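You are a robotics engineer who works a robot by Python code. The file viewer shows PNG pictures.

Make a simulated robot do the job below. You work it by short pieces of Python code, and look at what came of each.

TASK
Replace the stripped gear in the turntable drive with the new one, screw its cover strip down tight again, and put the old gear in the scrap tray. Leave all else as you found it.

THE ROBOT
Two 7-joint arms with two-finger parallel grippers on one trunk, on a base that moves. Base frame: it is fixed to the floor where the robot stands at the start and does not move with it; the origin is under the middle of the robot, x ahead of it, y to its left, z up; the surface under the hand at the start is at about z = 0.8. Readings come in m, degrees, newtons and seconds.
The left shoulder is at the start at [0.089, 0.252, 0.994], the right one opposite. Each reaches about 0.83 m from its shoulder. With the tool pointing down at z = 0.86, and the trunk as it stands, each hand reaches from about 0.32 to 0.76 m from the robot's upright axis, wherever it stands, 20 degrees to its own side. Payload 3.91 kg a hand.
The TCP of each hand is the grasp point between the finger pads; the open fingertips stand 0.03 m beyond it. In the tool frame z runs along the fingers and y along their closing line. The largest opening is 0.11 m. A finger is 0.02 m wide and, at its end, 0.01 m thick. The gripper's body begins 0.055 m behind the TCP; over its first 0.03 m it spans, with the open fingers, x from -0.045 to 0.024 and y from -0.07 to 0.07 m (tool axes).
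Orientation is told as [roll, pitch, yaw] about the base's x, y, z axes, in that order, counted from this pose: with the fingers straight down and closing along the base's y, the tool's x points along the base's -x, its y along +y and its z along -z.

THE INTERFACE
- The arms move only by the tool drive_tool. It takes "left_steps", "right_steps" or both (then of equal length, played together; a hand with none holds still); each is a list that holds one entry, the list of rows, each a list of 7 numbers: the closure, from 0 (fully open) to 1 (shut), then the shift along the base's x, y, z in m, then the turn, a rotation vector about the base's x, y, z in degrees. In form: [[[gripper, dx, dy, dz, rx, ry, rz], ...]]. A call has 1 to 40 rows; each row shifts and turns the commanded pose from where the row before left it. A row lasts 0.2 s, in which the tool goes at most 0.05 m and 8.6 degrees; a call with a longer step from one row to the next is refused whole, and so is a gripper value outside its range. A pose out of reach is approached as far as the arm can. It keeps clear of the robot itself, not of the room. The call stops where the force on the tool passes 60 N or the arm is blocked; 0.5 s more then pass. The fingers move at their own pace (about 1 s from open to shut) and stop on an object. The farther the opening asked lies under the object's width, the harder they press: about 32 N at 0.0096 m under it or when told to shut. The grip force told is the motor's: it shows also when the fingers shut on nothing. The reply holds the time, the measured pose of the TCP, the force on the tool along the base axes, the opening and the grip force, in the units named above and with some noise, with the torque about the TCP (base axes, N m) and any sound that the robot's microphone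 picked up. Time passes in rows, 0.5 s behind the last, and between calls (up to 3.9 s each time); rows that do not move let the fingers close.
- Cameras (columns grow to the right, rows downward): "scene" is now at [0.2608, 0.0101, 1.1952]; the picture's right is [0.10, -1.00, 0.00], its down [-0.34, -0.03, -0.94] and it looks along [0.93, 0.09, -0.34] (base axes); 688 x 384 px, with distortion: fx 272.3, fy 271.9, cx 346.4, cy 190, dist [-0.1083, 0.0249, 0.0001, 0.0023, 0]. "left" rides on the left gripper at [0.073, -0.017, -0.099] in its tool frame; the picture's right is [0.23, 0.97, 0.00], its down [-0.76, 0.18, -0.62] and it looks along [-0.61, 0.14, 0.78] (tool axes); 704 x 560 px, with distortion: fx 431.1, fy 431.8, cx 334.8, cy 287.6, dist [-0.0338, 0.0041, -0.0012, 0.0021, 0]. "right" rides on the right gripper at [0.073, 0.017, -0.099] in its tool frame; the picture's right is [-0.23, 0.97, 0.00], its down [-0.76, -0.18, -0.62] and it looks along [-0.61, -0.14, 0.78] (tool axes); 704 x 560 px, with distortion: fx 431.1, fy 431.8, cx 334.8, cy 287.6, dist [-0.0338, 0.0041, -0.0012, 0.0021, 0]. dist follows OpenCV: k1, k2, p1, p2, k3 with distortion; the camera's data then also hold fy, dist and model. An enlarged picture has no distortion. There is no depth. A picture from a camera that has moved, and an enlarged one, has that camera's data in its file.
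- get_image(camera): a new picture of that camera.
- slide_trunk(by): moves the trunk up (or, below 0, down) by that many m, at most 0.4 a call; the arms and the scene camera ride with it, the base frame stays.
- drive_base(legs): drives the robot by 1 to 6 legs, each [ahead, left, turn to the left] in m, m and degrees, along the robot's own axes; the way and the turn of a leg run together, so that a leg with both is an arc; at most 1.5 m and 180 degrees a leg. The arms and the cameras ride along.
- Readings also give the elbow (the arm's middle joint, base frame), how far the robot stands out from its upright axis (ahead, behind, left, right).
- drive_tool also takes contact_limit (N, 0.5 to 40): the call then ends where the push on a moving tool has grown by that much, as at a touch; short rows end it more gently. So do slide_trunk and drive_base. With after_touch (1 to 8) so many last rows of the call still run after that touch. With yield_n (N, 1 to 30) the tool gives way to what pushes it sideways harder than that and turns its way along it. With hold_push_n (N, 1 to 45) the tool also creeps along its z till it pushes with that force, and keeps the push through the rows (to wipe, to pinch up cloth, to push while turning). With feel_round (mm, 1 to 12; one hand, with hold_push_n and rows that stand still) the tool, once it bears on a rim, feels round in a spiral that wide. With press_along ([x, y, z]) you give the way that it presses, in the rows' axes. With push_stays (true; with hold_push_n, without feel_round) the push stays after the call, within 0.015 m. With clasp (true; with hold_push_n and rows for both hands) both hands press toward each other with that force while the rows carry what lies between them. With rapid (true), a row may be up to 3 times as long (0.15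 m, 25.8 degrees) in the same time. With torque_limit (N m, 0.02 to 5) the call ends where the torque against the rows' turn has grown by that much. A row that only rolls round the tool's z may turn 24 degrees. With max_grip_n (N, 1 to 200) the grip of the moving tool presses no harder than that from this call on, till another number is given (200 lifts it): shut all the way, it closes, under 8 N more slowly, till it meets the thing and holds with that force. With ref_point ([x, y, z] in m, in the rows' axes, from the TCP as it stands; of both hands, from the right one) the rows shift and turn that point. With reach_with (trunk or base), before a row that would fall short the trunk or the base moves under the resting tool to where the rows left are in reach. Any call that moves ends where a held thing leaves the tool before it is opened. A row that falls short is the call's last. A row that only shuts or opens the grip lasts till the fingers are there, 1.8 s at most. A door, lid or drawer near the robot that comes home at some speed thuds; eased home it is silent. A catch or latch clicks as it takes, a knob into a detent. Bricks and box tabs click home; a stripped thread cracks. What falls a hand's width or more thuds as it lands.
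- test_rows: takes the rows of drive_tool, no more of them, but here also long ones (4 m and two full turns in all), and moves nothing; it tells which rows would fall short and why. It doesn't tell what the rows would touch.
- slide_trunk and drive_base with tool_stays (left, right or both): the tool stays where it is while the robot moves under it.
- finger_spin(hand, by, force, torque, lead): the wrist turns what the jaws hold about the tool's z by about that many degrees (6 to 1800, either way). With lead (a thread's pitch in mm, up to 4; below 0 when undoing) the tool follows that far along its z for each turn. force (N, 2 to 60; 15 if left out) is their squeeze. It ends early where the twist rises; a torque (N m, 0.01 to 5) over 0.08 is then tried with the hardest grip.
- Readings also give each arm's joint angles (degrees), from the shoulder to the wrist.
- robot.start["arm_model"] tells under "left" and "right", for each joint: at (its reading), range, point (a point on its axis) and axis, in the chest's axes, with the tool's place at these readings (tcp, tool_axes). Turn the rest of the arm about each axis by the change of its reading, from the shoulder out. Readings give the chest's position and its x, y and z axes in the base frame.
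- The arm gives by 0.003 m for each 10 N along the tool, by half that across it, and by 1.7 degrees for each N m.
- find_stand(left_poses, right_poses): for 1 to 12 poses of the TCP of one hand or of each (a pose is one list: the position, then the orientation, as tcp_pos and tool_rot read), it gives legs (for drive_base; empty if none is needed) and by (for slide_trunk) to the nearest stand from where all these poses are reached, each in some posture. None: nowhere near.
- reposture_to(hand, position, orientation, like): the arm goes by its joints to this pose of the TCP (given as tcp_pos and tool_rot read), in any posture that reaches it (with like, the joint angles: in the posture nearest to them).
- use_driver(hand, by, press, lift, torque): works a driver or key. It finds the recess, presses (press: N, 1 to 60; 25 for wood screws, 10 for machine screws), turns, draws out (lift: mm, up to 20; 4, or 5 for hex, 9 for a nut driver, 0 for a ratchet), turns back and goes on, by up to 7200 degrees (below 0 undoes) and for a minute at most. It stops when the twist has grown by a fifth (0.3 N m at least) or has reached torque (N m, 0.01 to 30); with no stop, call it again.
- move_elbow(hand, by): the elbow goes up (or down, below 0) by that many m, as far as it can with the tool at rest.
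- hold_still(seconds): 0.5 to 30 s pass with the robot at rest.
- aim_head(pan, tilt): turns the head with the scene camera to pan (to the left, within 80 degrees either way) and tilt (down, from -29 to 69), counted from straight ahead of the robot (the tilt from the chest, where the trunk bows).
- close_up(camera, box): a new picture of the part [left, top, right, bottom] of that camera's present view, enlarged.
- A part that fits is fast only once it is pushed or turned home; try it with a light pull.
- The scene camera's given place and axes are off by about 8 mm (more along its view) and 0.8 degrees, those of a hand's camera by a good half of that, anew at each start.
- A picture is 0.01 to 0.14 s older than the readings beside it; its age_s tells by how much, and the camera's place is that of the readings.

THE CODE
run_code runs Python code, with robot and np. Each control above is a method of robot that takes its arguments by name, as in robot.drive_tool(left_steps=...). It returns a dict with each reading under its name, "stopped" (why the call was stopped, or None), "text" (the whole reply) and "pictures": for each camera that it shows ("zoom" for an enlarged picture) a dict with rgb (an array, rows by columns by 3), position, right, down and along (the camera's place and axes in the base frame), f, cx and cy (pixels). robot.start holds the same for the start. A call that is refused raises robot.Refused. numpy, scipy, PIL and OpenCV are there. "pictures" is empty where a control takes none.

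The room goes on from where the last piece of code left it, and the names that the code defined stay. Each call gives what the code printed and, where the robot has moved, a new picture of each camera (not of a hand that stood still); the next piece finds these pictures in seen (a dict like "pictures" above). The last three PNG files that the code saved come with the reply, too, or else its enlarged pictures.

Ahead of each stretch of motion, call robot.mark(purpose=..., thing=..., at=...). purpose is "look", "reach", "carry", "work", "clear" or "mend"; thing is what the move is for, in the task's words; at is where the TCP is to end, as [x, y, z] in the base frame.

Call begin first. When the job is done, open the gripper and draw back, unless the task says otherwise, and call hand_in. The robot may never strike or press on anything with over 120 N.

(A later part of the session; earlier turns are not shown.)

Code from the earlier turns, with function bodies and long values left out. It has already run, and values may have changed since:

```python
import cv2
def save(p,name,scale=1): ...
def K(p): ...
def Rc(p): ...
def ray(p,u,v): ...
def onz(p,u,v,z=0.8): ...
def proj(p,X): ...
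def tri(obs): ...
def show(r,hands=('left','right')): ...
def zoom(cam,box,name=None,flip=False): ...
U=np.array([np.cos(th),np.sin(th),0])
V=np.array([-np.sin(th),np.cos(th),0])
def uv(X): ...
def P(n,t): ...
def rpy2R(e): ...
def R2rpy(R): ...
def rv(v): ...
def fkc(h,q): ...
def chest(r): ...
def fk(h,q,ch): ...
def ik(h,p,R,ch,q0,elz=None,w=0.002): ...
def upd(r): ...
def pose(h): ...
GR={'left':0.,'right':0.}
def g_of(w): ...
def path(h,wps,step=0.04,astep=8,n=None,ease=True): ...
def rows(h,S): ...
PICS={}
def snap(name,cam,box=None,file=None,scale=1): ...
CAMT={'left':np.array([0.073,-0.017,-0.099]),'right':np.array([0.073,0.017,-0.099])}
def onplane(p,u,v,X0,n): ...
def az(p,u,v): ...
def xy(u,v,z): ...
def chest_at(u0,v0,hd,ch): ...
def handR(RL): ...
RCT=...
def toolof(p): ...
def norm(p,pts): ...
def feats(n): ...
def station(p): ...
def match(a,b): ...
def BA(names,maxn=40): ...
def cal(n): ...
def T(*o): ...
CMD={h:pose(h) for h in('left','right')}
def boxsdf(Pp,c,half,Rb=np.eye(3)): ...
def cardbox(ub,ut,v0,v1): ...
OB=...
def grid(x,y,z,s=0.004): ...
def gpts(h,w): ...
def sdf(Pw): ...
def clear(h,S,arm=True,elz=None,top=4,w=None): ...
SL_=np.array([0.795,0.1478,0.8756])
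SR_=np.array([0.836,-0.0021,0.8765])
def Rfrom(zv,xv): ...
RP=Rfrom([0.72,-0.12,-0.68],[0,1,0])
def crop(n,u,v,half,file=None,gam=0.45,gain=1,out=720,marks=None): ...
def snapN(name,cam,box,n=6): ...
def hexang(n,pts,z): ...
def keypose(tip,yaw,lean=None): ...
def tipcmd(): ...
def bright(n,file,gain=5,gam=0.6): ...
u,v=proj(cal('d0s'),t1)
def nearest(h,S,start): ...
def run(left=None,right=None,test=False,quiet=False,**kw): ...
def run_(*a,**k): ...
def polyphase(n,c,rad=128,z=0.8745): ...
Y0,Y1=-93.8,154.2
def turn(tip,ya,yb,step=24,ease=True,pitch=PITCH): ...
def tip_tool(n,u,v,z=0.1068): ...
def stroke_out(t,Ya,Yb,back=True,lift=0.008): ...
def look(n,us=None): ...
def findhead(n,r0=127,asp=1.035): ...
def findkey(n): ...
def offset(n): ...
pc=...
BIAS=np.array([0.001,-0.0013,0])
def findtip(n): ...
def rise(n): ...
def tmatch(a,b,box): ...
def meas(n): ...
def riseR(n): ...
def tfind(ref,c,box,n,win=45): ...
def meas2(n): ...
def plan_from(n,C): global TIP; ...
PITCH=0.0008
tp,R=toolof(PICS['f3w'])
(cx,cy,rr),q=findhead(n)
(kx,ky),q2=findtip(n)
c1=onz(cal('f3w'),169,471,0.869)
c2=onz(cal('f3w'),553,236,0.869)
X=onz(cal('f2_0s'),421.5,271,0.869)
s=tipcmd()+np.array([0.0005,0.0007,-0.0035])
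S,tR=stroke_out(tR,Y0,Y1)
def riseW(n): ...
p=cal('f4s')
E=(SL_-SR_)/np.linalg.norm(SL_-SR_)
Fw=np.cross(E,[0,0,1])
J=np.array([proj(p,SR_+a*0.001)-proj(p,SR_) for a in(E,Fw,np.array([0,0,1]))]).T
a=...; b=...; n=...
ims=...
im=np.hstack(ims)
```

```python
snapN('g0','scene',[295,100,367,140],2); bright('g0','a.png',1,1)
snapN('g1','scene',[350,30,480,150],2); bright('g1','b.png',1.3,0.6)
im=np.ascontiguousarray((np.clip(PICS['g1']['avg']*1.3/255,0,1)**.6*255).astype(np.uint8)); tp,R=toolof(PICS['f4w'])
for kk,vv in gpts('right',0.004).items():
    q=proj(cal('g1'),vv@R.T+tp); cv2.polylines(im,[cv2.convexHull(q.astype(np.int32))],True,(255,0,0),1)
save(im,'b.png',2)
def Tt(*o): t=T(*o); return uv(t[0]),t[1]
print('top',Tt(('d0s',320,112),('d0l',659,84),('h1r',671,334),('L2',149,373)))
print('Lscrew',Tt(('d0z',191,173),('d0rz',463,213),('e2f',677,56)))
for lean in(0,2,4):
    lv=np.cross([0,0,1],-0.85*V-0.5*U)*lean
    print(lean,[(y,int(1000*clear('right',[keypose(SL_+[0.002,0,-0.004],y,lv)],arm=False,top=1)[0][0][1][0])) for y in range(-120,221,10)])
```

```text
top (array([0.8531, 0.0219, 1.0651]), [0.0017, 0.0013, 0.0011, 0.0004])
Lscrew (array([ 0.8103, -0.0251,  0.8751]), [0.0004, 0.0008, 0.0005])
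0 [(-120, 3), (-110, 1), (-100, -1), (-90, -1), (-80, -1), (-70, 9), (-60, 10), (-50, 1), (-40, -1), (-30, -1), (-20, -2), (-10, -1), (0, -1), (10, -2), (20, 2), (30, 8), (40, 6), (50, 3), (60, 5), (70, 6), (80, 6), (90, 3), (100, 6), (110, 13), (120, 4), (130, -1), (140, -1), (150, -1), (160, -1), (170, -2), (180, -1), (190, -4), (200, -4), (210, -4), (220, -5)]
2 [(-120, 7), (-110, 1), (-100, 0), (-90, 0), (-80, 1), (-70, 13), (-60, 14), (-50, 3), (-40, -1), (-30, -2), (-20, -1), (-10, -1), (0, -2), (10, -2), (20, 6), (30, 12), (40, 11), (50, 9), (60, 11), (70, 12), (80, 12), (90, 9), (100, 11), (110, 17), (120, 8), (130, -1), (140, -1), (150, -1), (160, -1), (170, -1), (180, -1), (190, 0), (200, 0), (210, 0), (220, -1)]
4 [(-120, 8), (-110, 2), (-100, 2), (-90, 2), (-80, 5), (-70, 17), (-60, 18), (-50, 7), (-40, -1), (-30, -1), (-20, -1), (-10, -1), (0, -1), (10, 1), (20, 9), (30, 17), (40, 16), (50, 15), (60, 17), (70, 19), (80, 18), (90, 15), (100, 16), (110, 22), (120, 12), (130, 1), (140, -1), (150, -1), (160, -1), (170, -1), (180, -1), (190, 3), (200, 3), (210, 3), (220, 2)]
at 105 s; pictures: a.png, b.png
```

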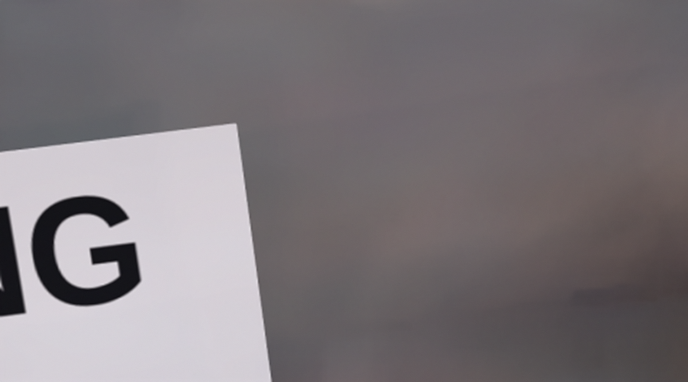

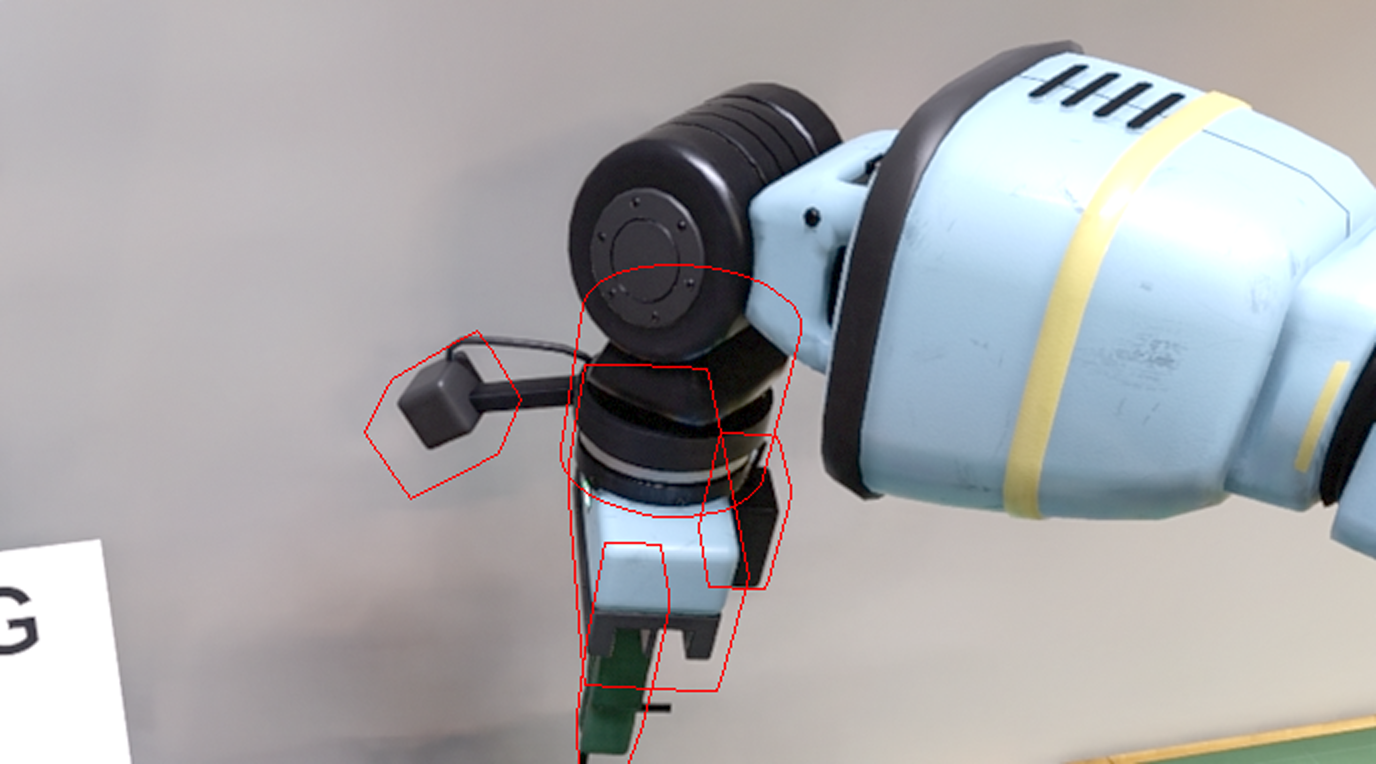

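```python
LPARK=(CMD['left'][0].copy(),CMD['left'][1].copy())
snap('w0','scene'); snapN('w0z','scene',[120,100,350,265],1)
SL=path('left',[(pc-RP[:,2]*0.06,RP,1),(pc,RP,1)],step=0.035); print(len(SL),clear('left',SL,elz=1.2)); run(left=SL,test=True)
robot.mark(purpose="reach",thing="wiring card beside the drive",at=pc.tolist())
r=run_(left=SL); snap('w1','left')
```

```text
IK 11 16.453338243041443
IK 12 44.16909957417258
IK 13 60.57981384393272
IK 14 74.79191964330303
15 ([(('fing', 'wall'), (0.0612, 14)), (('upper', 'lwall'), (0.0676, 0)), (('fore', 'TT'), (0.0716, 14)), (('fore', 'lwall'), (0.0806, 0))], [81.0, -23.0, -90.0, 48.0, 27.0, -47.0, -13.0])
left hand would fall short: row 11, 12, 13, 14, 15 (row 11: the arm would meet the robot's body; short by 0.011 m and 2.0 degrees; no clear posture reaches the last pose from here; it does with the base 0.0 m ahead and -0.2 to the left; with reach_with the robot looks for a place from which the rows are in reach)
left t 108.6 [0.764, 0.0603, 1.0732] [37.9, -12.8, -87.6] err [-75.2  69.5  83.6] F [-0.8, 0.1, -0.1] M [0.02, -0.03, 0.02] w 0.003 0.1 q [101.8, -17.6, -98.9, 60.3, 63.5, -57.2, -12.4] el(uv) [0.524 0.226 1.256]
  >> left hand out of reach, approached as far as the arm can: row 11 (row 11: the arm would meet the robot's body; short by 0.012 m and 2.0 degrees)
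at 109 s; pictures: scene, left, 202_zoom.png
```

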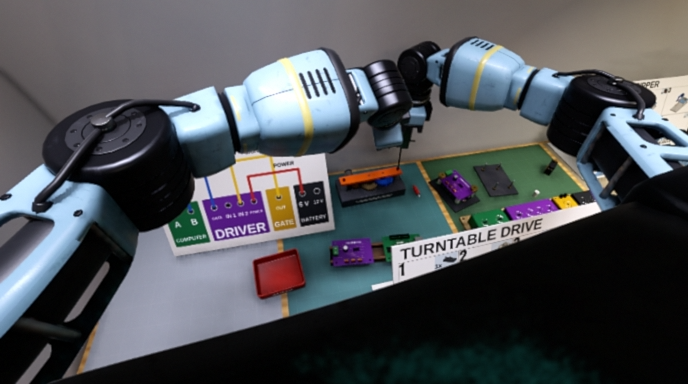

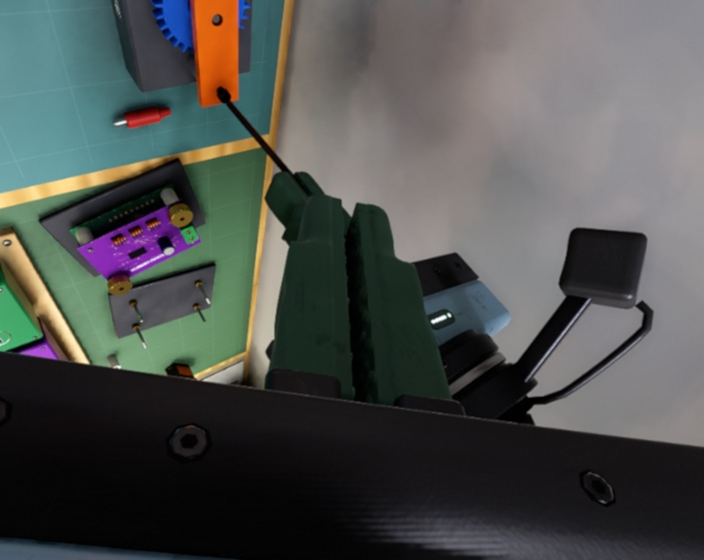

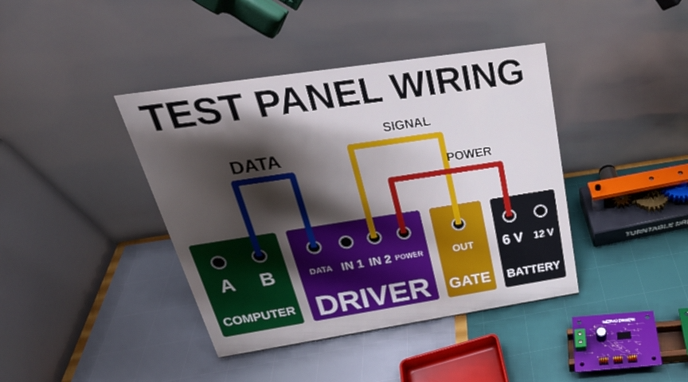

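```python
_run=run
def ok(left=None,right=None):
    a={}
    if left and right:
        n=max(len(left),len(right)); left=left+[left[-1]]*(n-len(left)); right=right+[right[-1]]*(n-len(right))
    if left: a['left_steps']=[rows('left',left)]
    if right: a['right_steps']=[rows('right',right)]
    t=robot.test_rows(**a)['text']
    if 'every row is in reach' not in t: raise RuntimeError(t)
def go(left=None,right=None,**kw):
    ok(left,right); r=run_(left=left,right=right,**kw)
    for h,S in(('left',left),('right',right)):
        if S and 'out of reach' in r['text']: CMD[h]=pose(h)
    return r
CMD['left']=pose('left'); GR['left']=1.0
CARD_P=xy(0.785,0.0215,0.948)-RP@np.array([0.0105+0.009,0,0.012]); print(uv(CARD_P))
SL=path('left',[(CARD_P-RP[:,2]*0.02-V*0.01,RP,1),(CARD_P,RP,1)],step=0.03); cl=clear('left',SL,elz=1.21); print(len(SL),cl)
assert cl[0][0][1][0]>0.005
robot.mark(purpose="mend",thing="wiring card beside the drive",at=CARD_P.tolist())
r=go(left=SL); snap('w1','left')
```

```text
[0.7746 0.0036 0.9578]
6 ([(('fing', 'W'), (0.0087, 5)), (('rail', 'W'), (0.0476, 5)), (('motor', 'W'), (0.0822, 5)), (('cam', 'W'), (0.085, 5))], [95.0, -7.0, -114.0, 73.0, 39.0, -56.0, 9.0])
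left t 110.2 [0.7527, 0.1692, 0.9563] [46.8, -4.6, -82.9] err [-3.4  0.7 -1.5] F [0.2, -0.3, 0.6] M [0.0, 0.01, 0.01] w 0.0001 24.8 q [95.1, -6.8, -113.8, 73.8, 38.8, -56.8, 8.6] el(uv) [0.535 0.292 1.21 ]
at 110 s; pictures: scene, left
```

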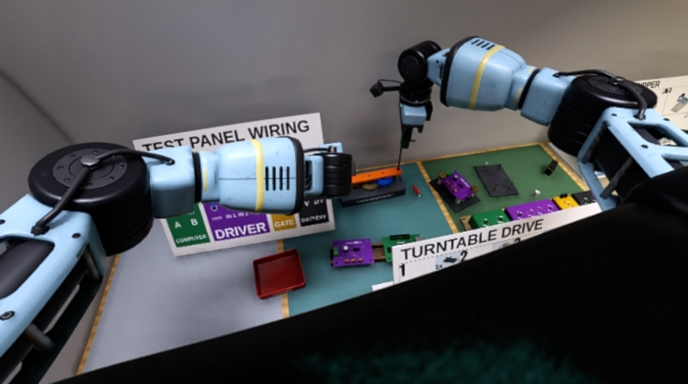

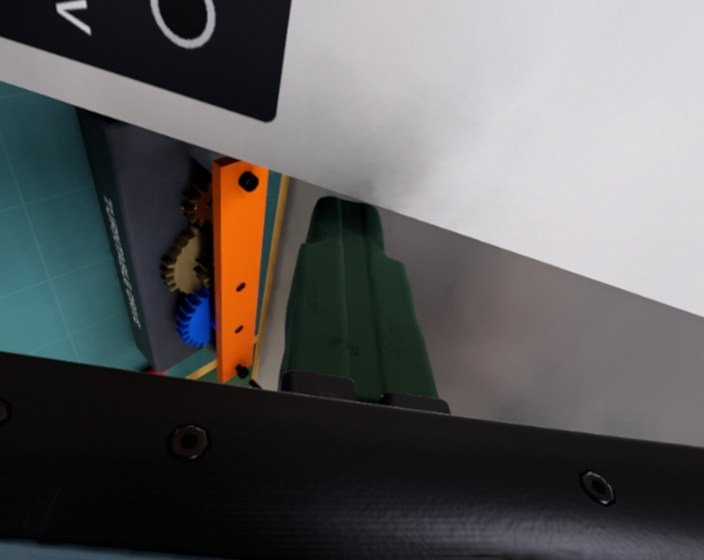

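```python
robot.mark(purpose="work",thing="wiring card beside the drive",at=(CARD_P+V*0.055).tolist())
SL=[(CARD_P+V*d,RP,1.0) for d in np.arange(0.002,0.0241,0.002)]
r=go(left=SL,contact_limit=4); print(uv(CMD['left'][0])); snap('w2','left')
snapN('g2','scene',[295,100,367,140],2); print(tmatch('g0','g2',(60,100,260,300)))
```

```text
left t 113.0 [0.7486, 0.1914, 0.9562] [46.8, -4.5, -82.9] err [-2.4 -0.6 -1.6] F [0.8, -2.2, 0.1] M [-0.03, -0.04, -0.04] w 0.0001 25.1 q [95.7, -3.0, -113.9, 77.7, 37.6, -56.7, 9.2] el(uv) [0.536 0.313 1.21 ]
[0.7746 0.0276 0.9578]
[-57.3423   4.3848]
at 113 s; pictures: scene, left, 214_zoom.png, 215_zoom.png
```

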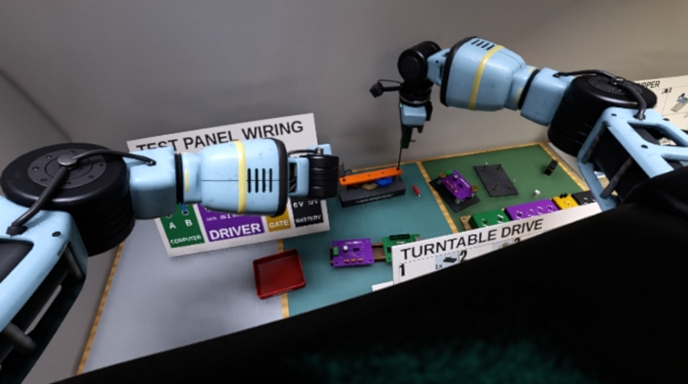

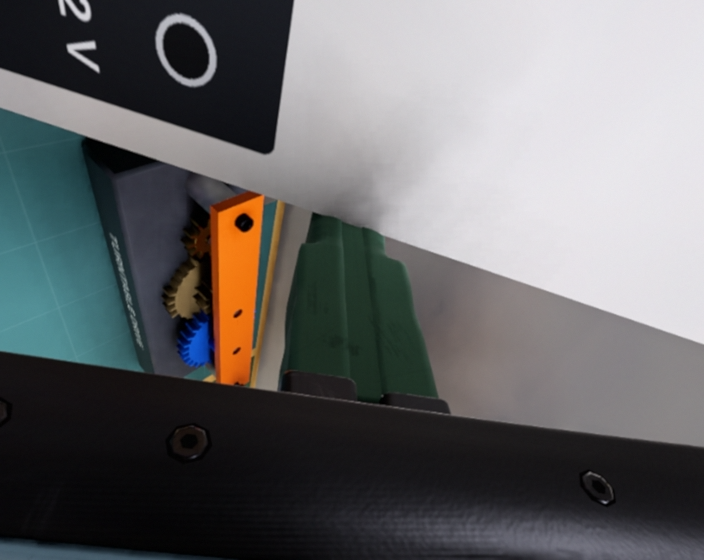

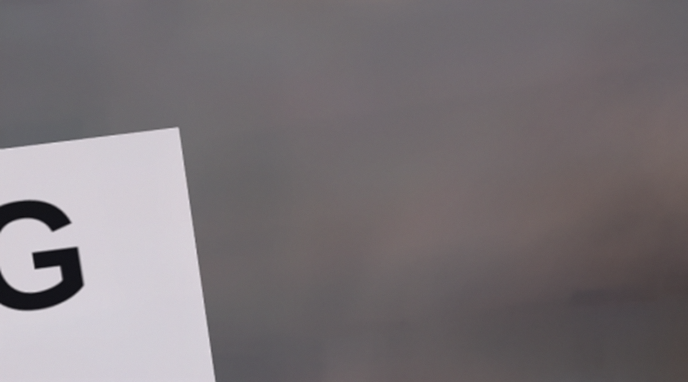

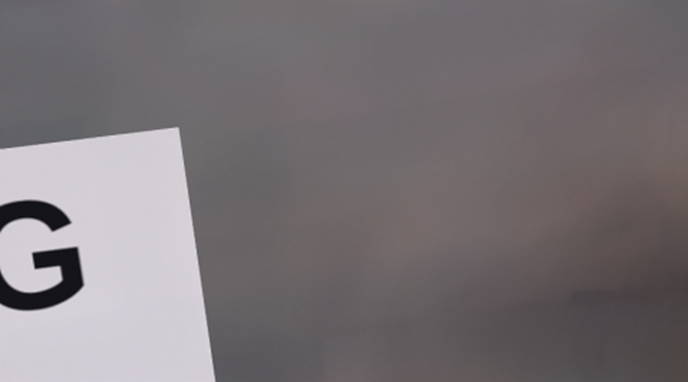

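```python
SL=[(CARD_P+V*d,RP,1.0) for d in np.linspace(0.028,0.055,7)]
r=go(left=SL,contact_limit=5)
robot.mark(purpose="clear",thing="wiring card beside the drive",at=LPARK[0].tolist())
q0=CMD['left'][0]
SL=[(q0-V*0.006-RP[:,2]*0.003,RP,1.0),(q0-V*0.008-RP[:,2]*0.025,RP,1.0)]
keep=CMD['left']; CMD['left']=SL[-1][:2]; SL+=path('left',[(q0-RP[:,2]*0.06,RP,1),(LPARK[0],LPARK[1],g_of(0.022))],step=0.04); CMD['left']=keep
r=go(left=SL)
snapN('w3z','scene',[120,100,350,265],1); bright('w3z','a.png',1,1)
```

```text
left t 115.0 [0.7433, 0.2219, 0.9565] [46.8, -4.5, -82.9] err [-1.1 -0.4 -1.3] F [-1.0, -0.8, 0.4] M [0.0, 0.02, 0.0] w 0.0001 25.0 q [96.2, 2.0, -114.1, 82.2, 35.9, -56.3, 9.5] el(uv) [0.538 0.342 1.213]
left t 118.0 [0.6217, 0.3532, 1.2416] [0.3, -50.1, -94.4] err [-1.  -1.  -2.8] F [0.5, -0.1, -0.6] M [-0.05, -0.02, -0.02] w 0.0224 0.1 q [107.5, 34.6, -82.3, 79.0, 139.5, -81.5, -65.4] el(uv) [0.47  0.518 1.292]
at 118 s; pictures: scene, left, a.png
```

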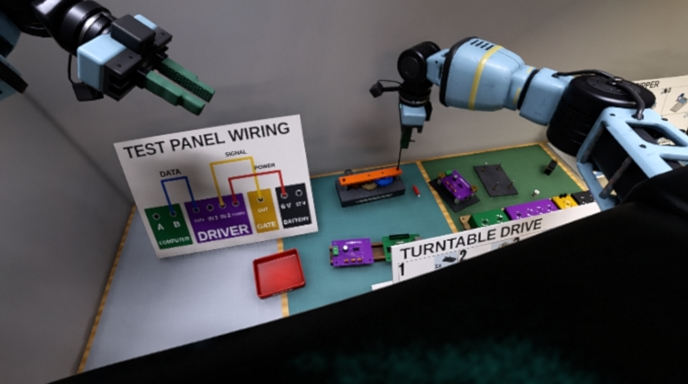

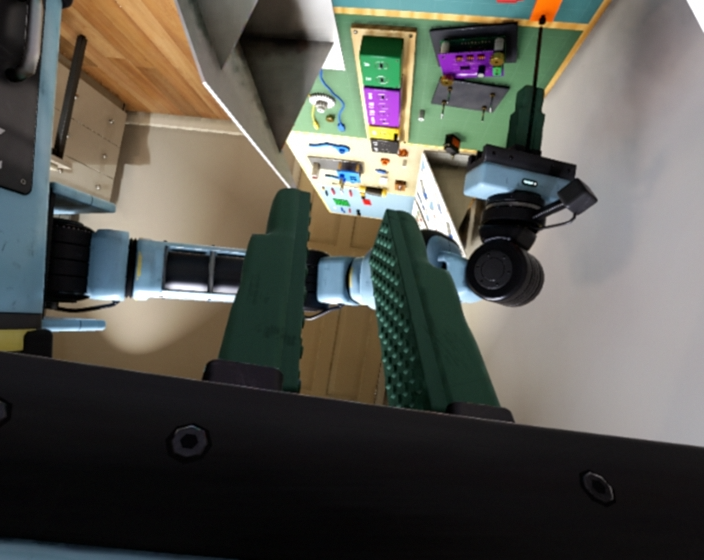

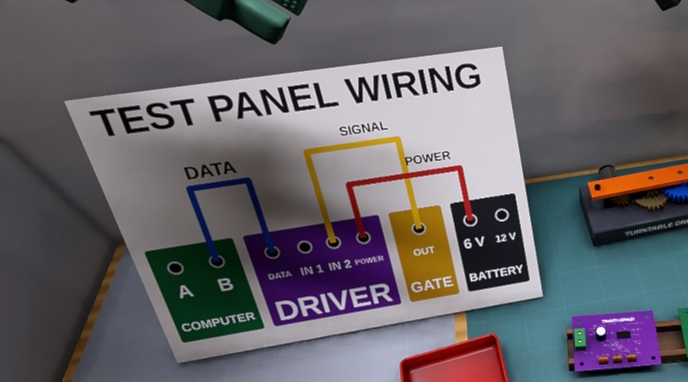

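```python
for n,pts in[('w0z',[(545,43,1.066),(114,95,1.066),(579,292,0.803),(219,357,0.803)]),('w3z',[(501,47,1.066),(65,100,1.066),(542,296,0.803),(177,362,0.803)])]:
    print([uv(onz(cal(n),*a)).round(4) for a in pts])
OB['W']=cardbox(0.7033,0.852,0.0215+0.043,0.442+0.043)
def gpts(h,w):
    cb=grid((-.015,.015),(-.015,.015),(-.024,0.002))@RCT[h]+CAMT[h]
    cyl=np.array([[.035*np.cos(a),.035*np.sin(a),z] for a in np.arange(0,6.28,.13) for z in np.arange(-.16,-.1,.005)])
    return {'fing':np.r_[grid((-.011,.011),(-w/2-.019,w/2+.019),(-.055,0.003)),grid((-.0105,.0105),(-w/2-.013,w/2+.013),(0.003,.03))],'rail':grid((-.024,.024),(-.07,.07),(-.104,-.055)),'motor':grid((-.045,-.024),(-.02,.02),(-.105,-.065)),'cam':cb,'cyl':cyl}
dLR=onz(cal('e2f'),676.5,56,0.8745)-onz(cal('e2'),292,293,0.8745); print(dLR,np.linalg.norm(dLR),SL_-SR_)
drift=np.array([-0.003,0.0008,0.0038]); CMD['right']=(CMD['right'][0]+drift,CMD['right'][1]); print(tipcmd())
tL=np.array([0.7968,0.1480,0.8745+0.007])
print([(y,int(1000*clear('right',[keypose(tL-[0,0,0.011],y)],arm=False,top=1)[0][0][1][0])) for y in range(-120,181,15)])
t0_=tipcmd()
S=path('right',[keypose(t0_+[0,0,0.008],Y0+4),keypose(tL+[0,0,0.008],-50),keypose(tL,-45)],step=0.025); print(clear('right',S,elz=1.22))
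robot.mark(purpose="carry",thing="hex key",at=S[-1][0].tolist())
r=go(right=S)
UL=proj(cal('w0'),tL); save(look('i1',UL),'a.png')
```

```text
[array([0.851 , 0.0221, 1.066 ]), array([0.8469, 0.4416, 1.066 ]), array([0.7034, 0.0196, 0.803 ]), array([0.6984, 0.4411, 0.803 ])]
[array([0.853 , 0.0682, 1.066 ]), array([0.8482, 0.4859, 1.066 ]), array([0.706 , 0.0654, 0.803 ]), array([0.7007, 0.4873, 0.803 ])]
[-0.0422  0.1491  0.    ] 0.15493216218613237 [-0.041   0.1499 -0.0009]
[ 0.8376 -0.002   0.8833]
[(-120, 11), (-105, 15), (-90, 12), (-75, 13), (-60, 26), (-45, 27), (-30, 23), (-15, 19), (0, 21), (15, 17), (30, 21), (45, 36), (60, 32), (75, 27), (90, 28), (105, 31), (120, 29), (135, 29), (150, 20), (165, 18), (180, 7)]
([(('rail', 'wall'), (0.0215, 0)), (('rail', 'W'), (0.0341, 7)), (('cam', 'wall'), (0.0417, 0)), (('wrist', 'wall'), (0.0445, 0))], [95.0, 21.0, -95.0, 62.0, 89.0, -82.0, 105.0])
right t 120.1 [0.7996, 0.147, 0.9875] [0.0, 0.1, -44.7] err [ 0.1  0.8 -0.8] F [0.1, -0.3, 0.8] M [0.02, -0.01, 0.02] w 0.0034 31.8 q [94.0, 20.6, -92.4, 62.0, 87.3, -83.5, 104.7] el(uv) [ 0.585 -0.23   1.216]
at 120 s; pictures: scene, right, a.png
```

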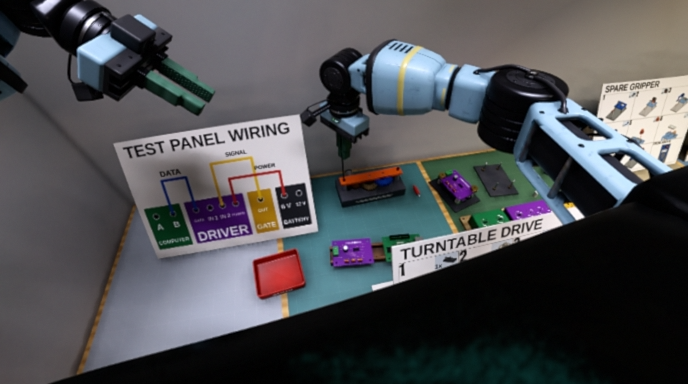

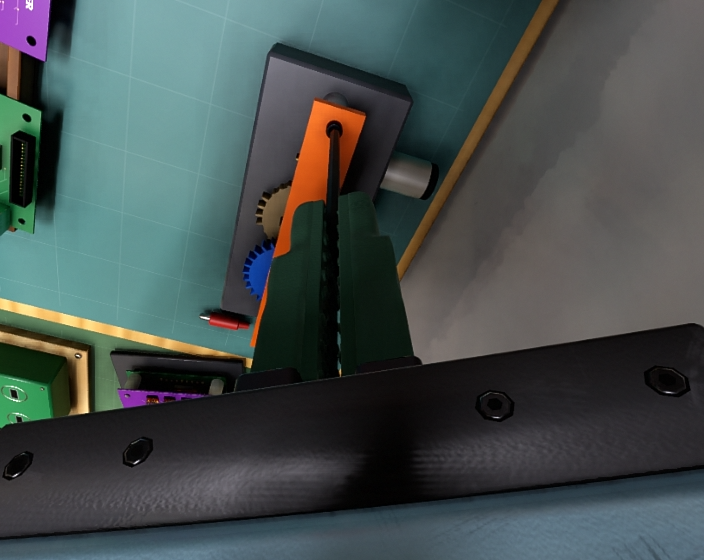

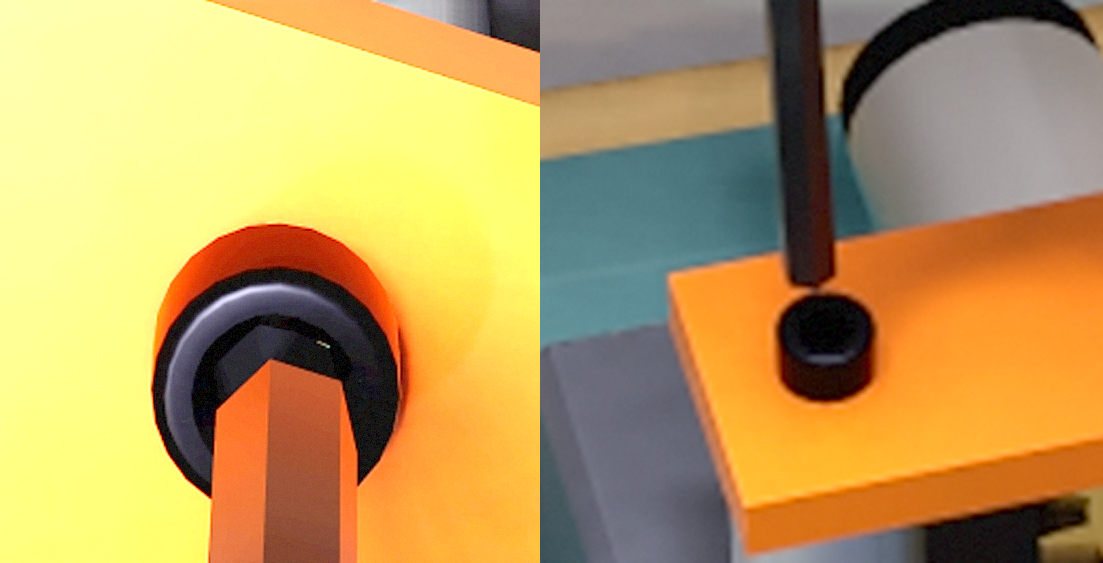

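```python
def zmeas(n):
    st=PICS[n]['st']; return (toolof(PICS[n])[0][2]+st['right_tcp_pos'][2])/2
def meas3(n,rise):
    (cx,cy,rr),q=findhead(n); (kx,ky),q2=findtip(n); h=zmeas(n)-0.9777-rise
    tip=tip_tool(n,kx,ky,0.1068)+BIAS; X=tip_tool(n,cx,cy,0.1043+h)+BIAS; d=(X-tip)*[1,1,0]; d[2]=h
    return tip,CMD['right'][1]@d,(round(float(q),2),round(float(q2),2),round((128.9/rr-1)*0.2033/0.86,4))
n='i1'; (cx,cy,rr),q=findhead(n); (kx,ky),q2=findtip(n)
d1=T((n,cx,cy+4),(n+'s',357.2,224))[0]-T((n,kx,ky),(n+'s',350.7,201.5))[0]; tip,d,q=meas3(n,0); print(d1,tip,d,q)
print(hexang(n,[(295,365),(342,325),(408,343)],0.872),polyphase(n,(cx,cy),rr))
TIP=tip; tL=tipcmd()+np.r_[(d[:2]+d1[:2])/2,d[2]-0.001]
robot.mark(purpose="work",thing="left screw of the cover strip",at=keypose(tL,-45)[0].tolist())
S=[keypose(tL+[0,0,z],-45) for z in(0.007,0.005,0.0035,0.002,0.001,0)]+[keypose(tL,-45+a) for a in(3,6,9,12,15,18,21,24)]
r=go(right=S,torque_limit=0.15); save(look('i2',UL),'a.png'); (cx,cy,rr),q=findhead('i2'); print(polyphase('i2',(cx,cy),rr))
```

```text
[ 0.0004 -0.0012 -0.0069] [ 0.0032 -0.0003  0.1068] [ 0.0005 -0.0013 -0.0099] (-0.95, -0.45, np.float64(0.0127))
(np.float64(14.8818344723668), np.float64(0.0021619601510003846)) (268, {20: (np.float64(2.4), np.float64(-5.3)), 24: (np.float64(14.5), np.float64(0.5)), 32: (np.float64(2.9), np.float64(-0.4))})
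right t 123.5 [0.8005, 0.1465, 0.9808] [0.2, 0.1, -20.8] err [-0.1  0.4  3.4] F [-0.7, 1.4, 5.7] M [0.09, 0.06, 0.02] w 0.0034 32.4 q [92.9, 20.6, -91.5, 61.2, 86.2, -83.1, 80.0] el(uv) [ 0.585 -0.23   1.21 ]
(354, {20: (np.float64(1.1), np.float64(-7.5)), 24: (np.float64(13.9), np.float64(4.2)), 32: (np.float64(0.2), np.float64(3.0))})
at 123 s; pictures: scene, right, a.png
```

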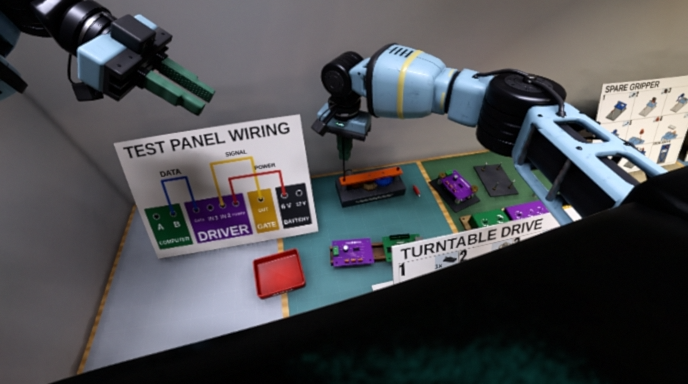

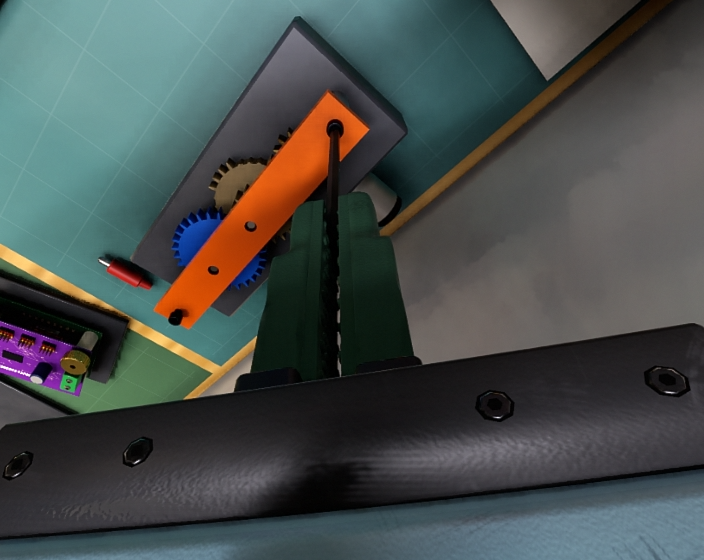

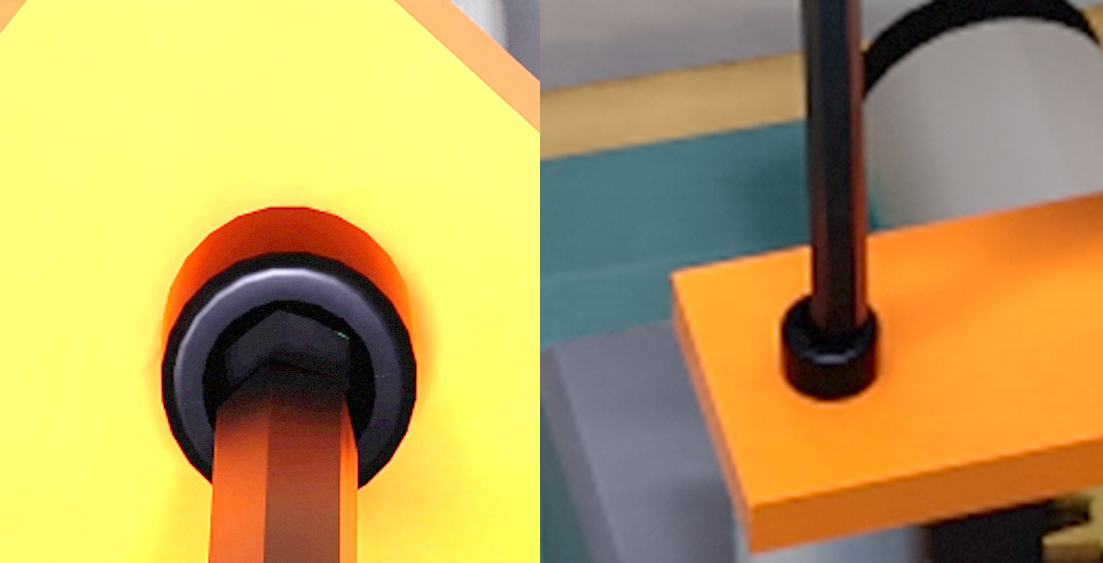

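```python
(kx,ky),q2=findtip('i2'); dd=CMD['right'][1]@((tip_tool('i2',cx,cy+4,0.1068)-tip_tool('i2',kx,ky,0.1068))*[1,1,0]); print(dd)
tL=tL+dd
S=[keypose(tL-dd/2+[0,0,0.001],-21),keypose(tL+[0,0,0.001],-20),keypose(tL,-17),keypose(tL-[0,0,0.0005],-12),keypose(tL-[0,0,0.0005],-6),keypose(tL-[0,0,0.0005],0)]
r=go(right=S,torque_limit=0.15); save(look('i3',UL),'a.png'); (cx,cy,rr),q=findhead('i3'); print(polyphase('i3',(cx,cy),rr),meas3('i3',0))
```

```text
[-0.0022  0.0016  0.    ]
right t 125.0 [0.8003, 0.1492, 0.9771] [0.1, -0.1, 0.2] err [1.8 0.4 0.2] F [-0.6, -0.2, 3.4] M [-0.02, 0.02, -0.04] w 0.0034 32.1 q [93.3, 20.2, -92.7, 61.1, 86.9, -82.4, 59.5] el(uv) [ 0.584 -0.23   1.208]
(311, {20: (np.float64(3.9), np.float64(-2.5)), 24: (np.float64(16.1), np.float64(-5.0)), 32: (np.float64(1.1), np.float64(-4.5))}) (array([ 0.0025, -0.0005,  0.1068]), array([-0.0003,  0.0001,  0.0002]), (-0.95, -0.3, np.float64(0.0029)))
at 125 s; pictures: scene, right, a.png
```

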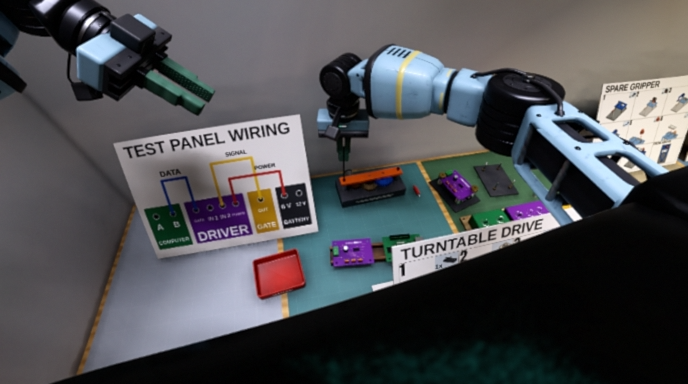

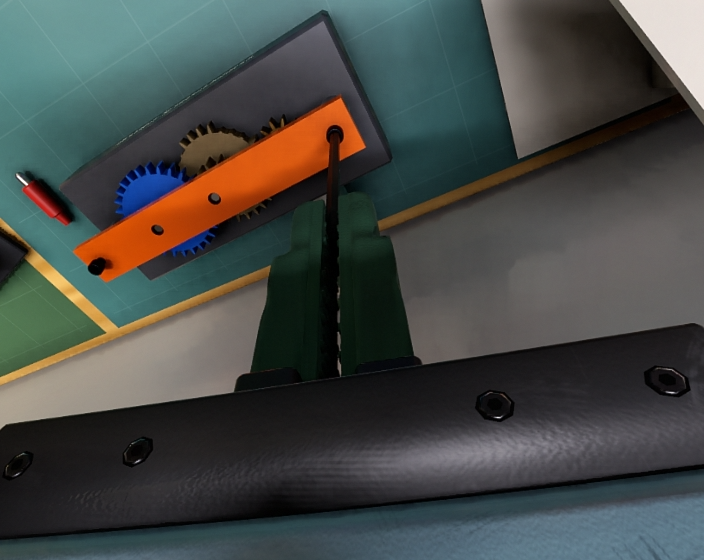

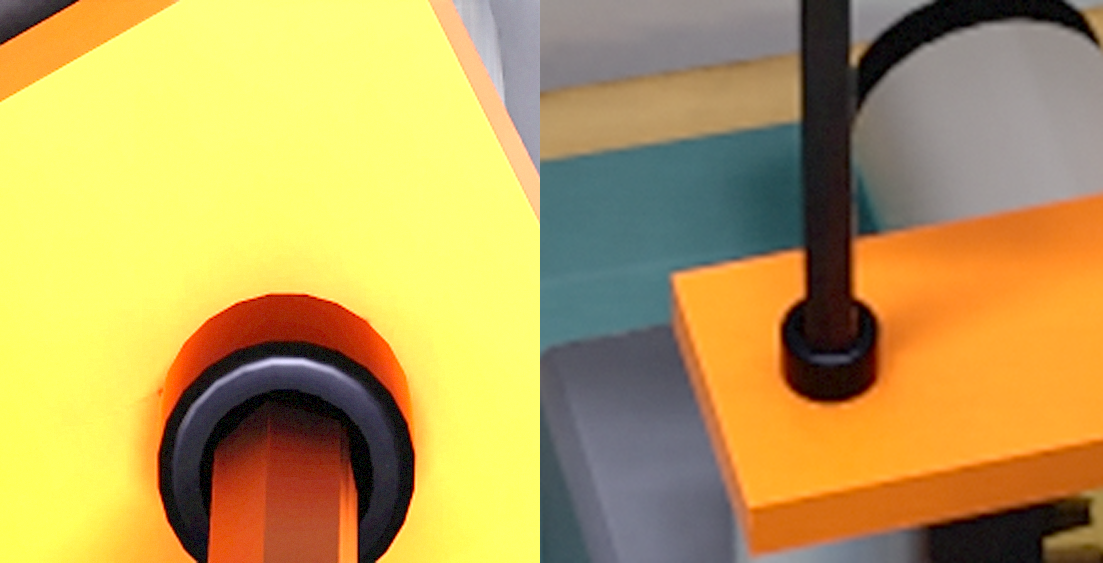

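```python
def look(n,us):
    uu,vv=us
    snapN(n,'right',[314,113,354,145],2); snapN(n+'s','scene',[uu-18,vv-10,uu+18,vv+10],2)
    a=(np.clip(PICS[n]['avg']*4/255,0,1)**.6*255).astype(np.uint8); b=(np.clip(PICS[n+'s']['avg']*1.5/255,0,1)**.6*255).astype(np.uint8)
    b=cv2.resize(b[90:320,240:470],(563,563),interpolation=cv2.INTER_CUBIC); return np.hstack([a[:,80:620],b])
UR=(u,v)
def sheet(ims,file):
    ims=[cv2.resize(im,None,fx=.55,fy=.55,interpolation=cv2.INTER_AREA) for im in ims]
    if len(ims)%2: ims.append(ims[-1]*0)
    save(np.vstack([np.hstack(ims[i:i+2]) for i in range(0,len(ims),2)]),file)
TIP=np.array([0.0028,-0.0004,0.1068]); tL=np.r_[0.7963,0.1481,tipcmd()[2]+0.0003]; CL=tL[:2].copy()
S=turn(tL,0,Y1); tL=tL+[0,0,PITCH*154/360]
S+=[keypose(tL+[0,0,0.001],Y1-2),keypose(tL+[0,0,0.005],Y1-6),keypose(tL+[0,0,0.007],Y1-8)]+turn(tL+[0,0,0.007],Y1-8,Y0,pitch=0)
r=go(right=S,rapid=True); turnedL=192; ims=[look('j0',UL)]; last='j0'
for i in range(1,3):
    tip,d,q=meas3(last,turnedL/360*PITCH); TIP=tip; s=tipcmd()+d; print(tip,d,q,s)
    if np.linalg.norm(s[:2]-CL)>0.0025 or q[0]>-0.7 or q[1]>-0.38: print('check'); break
    CL=0.7*CL+0.3*s[:2]; tL=np.r_[0.5*CL+0.5*s[:2],s[2]-0.0007]
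    S,tL=stroke_out(tL,Y0,Y1,lift=0.007); r=go(right=S,rapid=True); turnedL+=240; last='j%d'%i; ims.append(look(last,UL))
print(meas3(last,turnedL/360*PITCH)); sheet(ims,'a.png')
```

```text
right t 129.8 [0.7988, 0.1456, 0.9854] [0.1, 0.0, -93.5] err [2.3 0.3 0.9] F [-0.5, 0.3, -0.6] M [-0.03, -0.02, 0.0] w 0.0034 32.0 q [93.5, 21.1, -92.1, 62.9, 86.6, -83.4, 153.9] el(uv) [ 0.584 -0.236  1.214]
[ 0.0024 -0.0006  0.1068] [-0.0008  0.0001 -0.0067] (-0.93, -0.48, np.float64(0.0092)) [0.7953 0.1478 0.8711]
right t 135.9 [0.7969, 0.1462, 0.9851] [0.1, 0.0, -93.6] err [0.8 0.7 0.4] F [0.2, 0.3, -0.1] M [0.01, 0.01, -0.01] w 0.0034 31.7 q [93.7, 21.2, -92.1, 63.1, 86.6, -83.5, 154.2] el(uv) [ 0.585 -0.234  1.211]
[ 0.0016 -0.0008  0.1068] [-0.0003  0.0014 -0.0063] (-0.96, -0.46, np.float64(0.0089)) [0.7951 0.1486 0.8717]
right t 142.3 [0.7975, 0.1476, 0.9864] [0.0, 0.1, -93.6] err [1.4 0.9 1.1] F [-0.3, -0.5, -0.9] M [-0.03, 0.01, -0.03] w 0.0034 32.4 q [94.1, 21.2, -92.6, 63.2, 87.2, -83.2, 154.2] el(uv) [ 0.588 -0.234  1.212]
(array([ 0.001 , -0.0008,  0.1068]), array([-0.0001,  0.0005, -0.0068]), (-0.93, -0.48, np.float64(0.0099)))
at 142 s; pictures: scene, right, a.png
```

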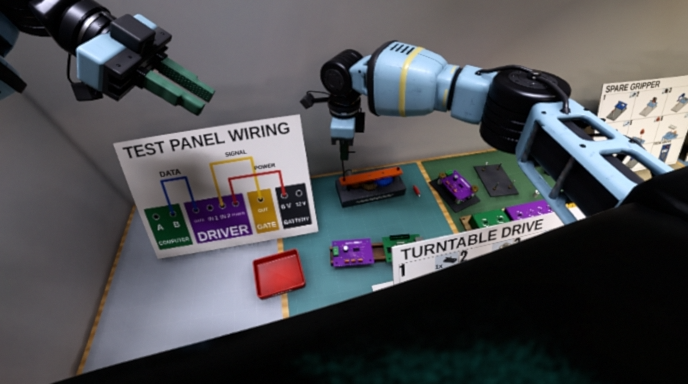

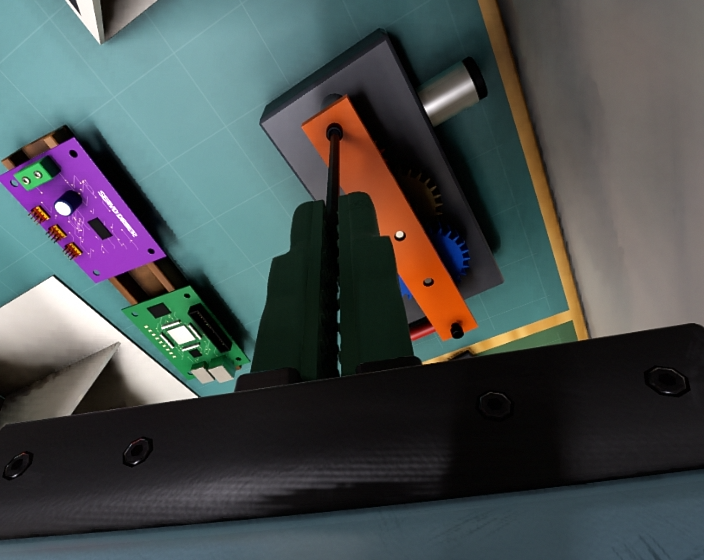

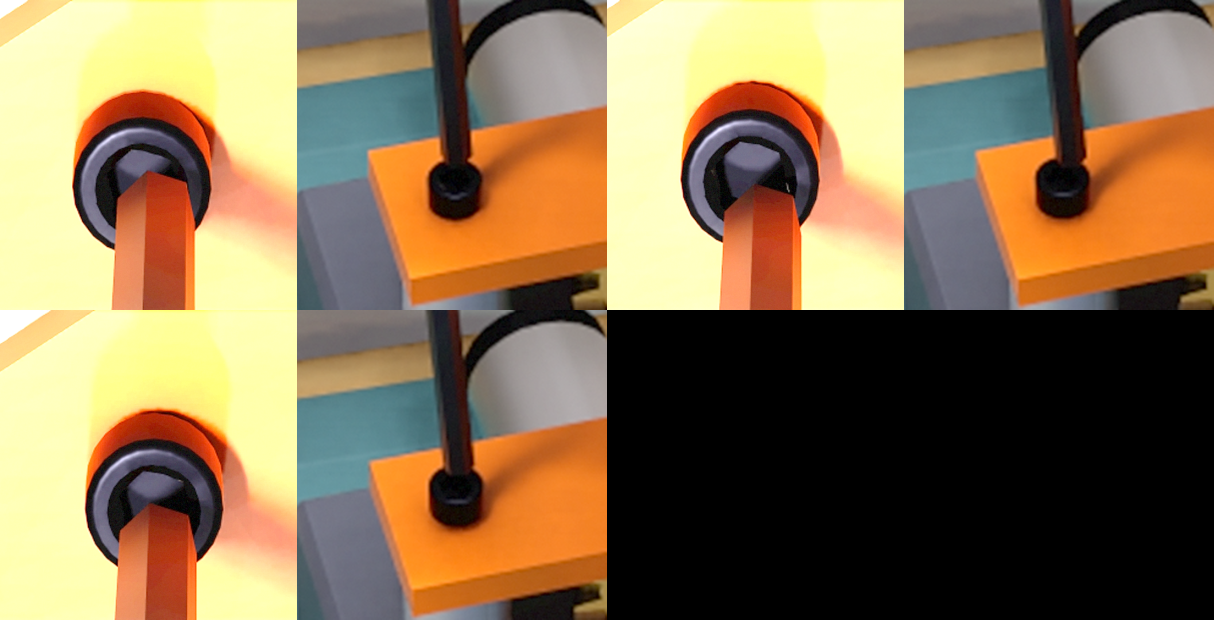

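```python
def stroke(t,Ya,Yb,back=None,lift=0.007,fix=0.001,pitch=None,step=24):
    global TIP
    sg=np.sign(Yb-Ya); pitch=PITCH if pitch is None else pitch
    S=[keypose(t+[0,0,0.0045],Ya),keypose(t+[0,0,0.002],Ya),keypose(t,Ya)]; Tn=turn(t,Ya,Yb,pitch=pitch,step=step)
    S+=[(p-R[:,0]*fix*min(1,(i+1)/5),R,g) for i,(p,R,g) in enumerate(Tn)]
    t=t+[0,0,pitch*(Yb-Ya-8*sg)/360]; TIP=TIP+[fix*0.6,0,0]
    S+=[keypose(t+[0,0,0.001],Yb-2*sg),keypose(t+[0,0,0.005],Yb-6*sg),keypose(t+[0,0,lift],Yb-8*sg)]
    if back is not None: S+=turn(t+[0,0,lift],Yb-8*sg,back,pitch=0)
    return S,t
def riseL(n):
    p=cal('j2s'); J=np.array([proj(p,SL_+a*0.001)-proj(p,SL_) for a in(E,np.array([0,0,1]))]).T
    ref=tmatch('i1s',n+'s',(312,285,350,325)); a=tmatch('i1s',n+'s',(333,214,348,244))-ref; return np.linalg.solve(J,a)
print([riseL(n) for n in('j0','j1','j2')]); ims=[]
for i in range(3,7):
    tip,d,q=meas3(last,turnedL/360*PITCH); TIP=tip; s=tipcmd()+d; print(tip,d,q,s)
    if np.linalg.norm(s[:2]-CL)>0.0025 or q[0]>-0.7 or q[1]>-0.38 or tip[0]<-0.0005: print('check'); break
    CL=0.7*CL+0.3*s[:2]; tL=np.r_[0.5*CL+0.5*s[:2],s[2]-0.0004]
    S,tL=stroke(tL,Y0,Y1,back=Y0,fix=0.0012); r=go(right=S,rapid=True); turnedL+=240; last='j%d'%i; ims.append(look(last,UL)); print(turnedL,riseL(last))
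print(meas3(last,turnedL/360*PITCH)); sheet(ims,'a.png')
```

```text
[array([-0.0299,  0.1829]), array([-0.0329,  0.8587]), array([0.0296, 1.2801])]
[ 0.001  -0.0008  0.1068] [-0.0001  0.0005 -0.0068] (-0.93, -0.48, np.float64(0.0099)) [0.7953 0.1484 0.8717]
right t 148.5 [0.7966, 0.1472, 0.9851] [0.2, 0.0, -93.5] err [ 0.5  0.7 -0.5] F [-0.2, -0.4, 0.2] M [-0.01, 0.0, -0.01] w 0.0034 32.3 q [93.7, 21.0, -92.4, 63.2, 86.7, -83.1, 154.3] el(uv) [ 0.585 -0.233  1.214]
912 [0.0492 1.7004]
[ 0.0009 -0.0008  0.1068] [ 0.      0.0003 -0.0055] (-0.92, -0.48, np.float64(0.0096)) [0.7954 0.1478 0.8733]
right t 154.6 [0.7966, 0.1462, 0.9881] [-0.1, 0.1, -93.4] err [ 0.5 -0.1  0.8] F [-0.2, 0.4, 0.0] M [0.0, -0.03, -0.01] w 0.0034 32.2 q [94.5, 21.3, -93.4, 63.4, 88.0, -82.9, 154.0] el(uv) [ 0.584 -0.234  1.217]
1152 [-0.0749  2.5253]
[ 0.0007 -0.0008  0.1068] [ 0.0008  0.0018 -0.0071] (-0.96, -0.47, np.float64(0.0098)) [0.7963 0.1488 0.8734]
right t 160.8 [0.798, 0.1474, 0.9892] [-0.3, -0.1, -93.1] err [1.3 0.3 1.9] F [0.6, 0.1, -0.7] M [0.04, 0.05, 0.0] w 0.0034 31.8 q [94.8, 20.9, -93.8, 62.6, 88.5, -82.9, 153.5] el(uv) [ 0.587 -0.233  1.221]
1392 [-0.0635  3.0554]
[ 0.0008 -0.0007  0.1068] [-0.0002  0.0005 -0.0084] (-0.94, -0.48, np.float64(0.0111)) [0.7958 0.1485 0.8721]
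right t 167.0 [0.7966, 0.147, 0.9879] [-0.3, 0.0, -93.4] err [0.2 0.2 1.9] F [-0.7, 0.5, -0.5] M [0.02, 0.02, 0.02] w 0.0034 32.4 q [95.2, 21.0, -94.2, 63.0, 88.7, -82.7, 154.0] el(uv) [ 0.587 -0.234  1.218]
1632 [0.0263 3.6163]
(array([ 0.0008, -0.0007,  0.1068]), array([ 0.0003,  0.0004, -0.0072]), (-0.92, -0.48, np.float64(0.0099)))
at 167 s; pictures: scene, a.png
```

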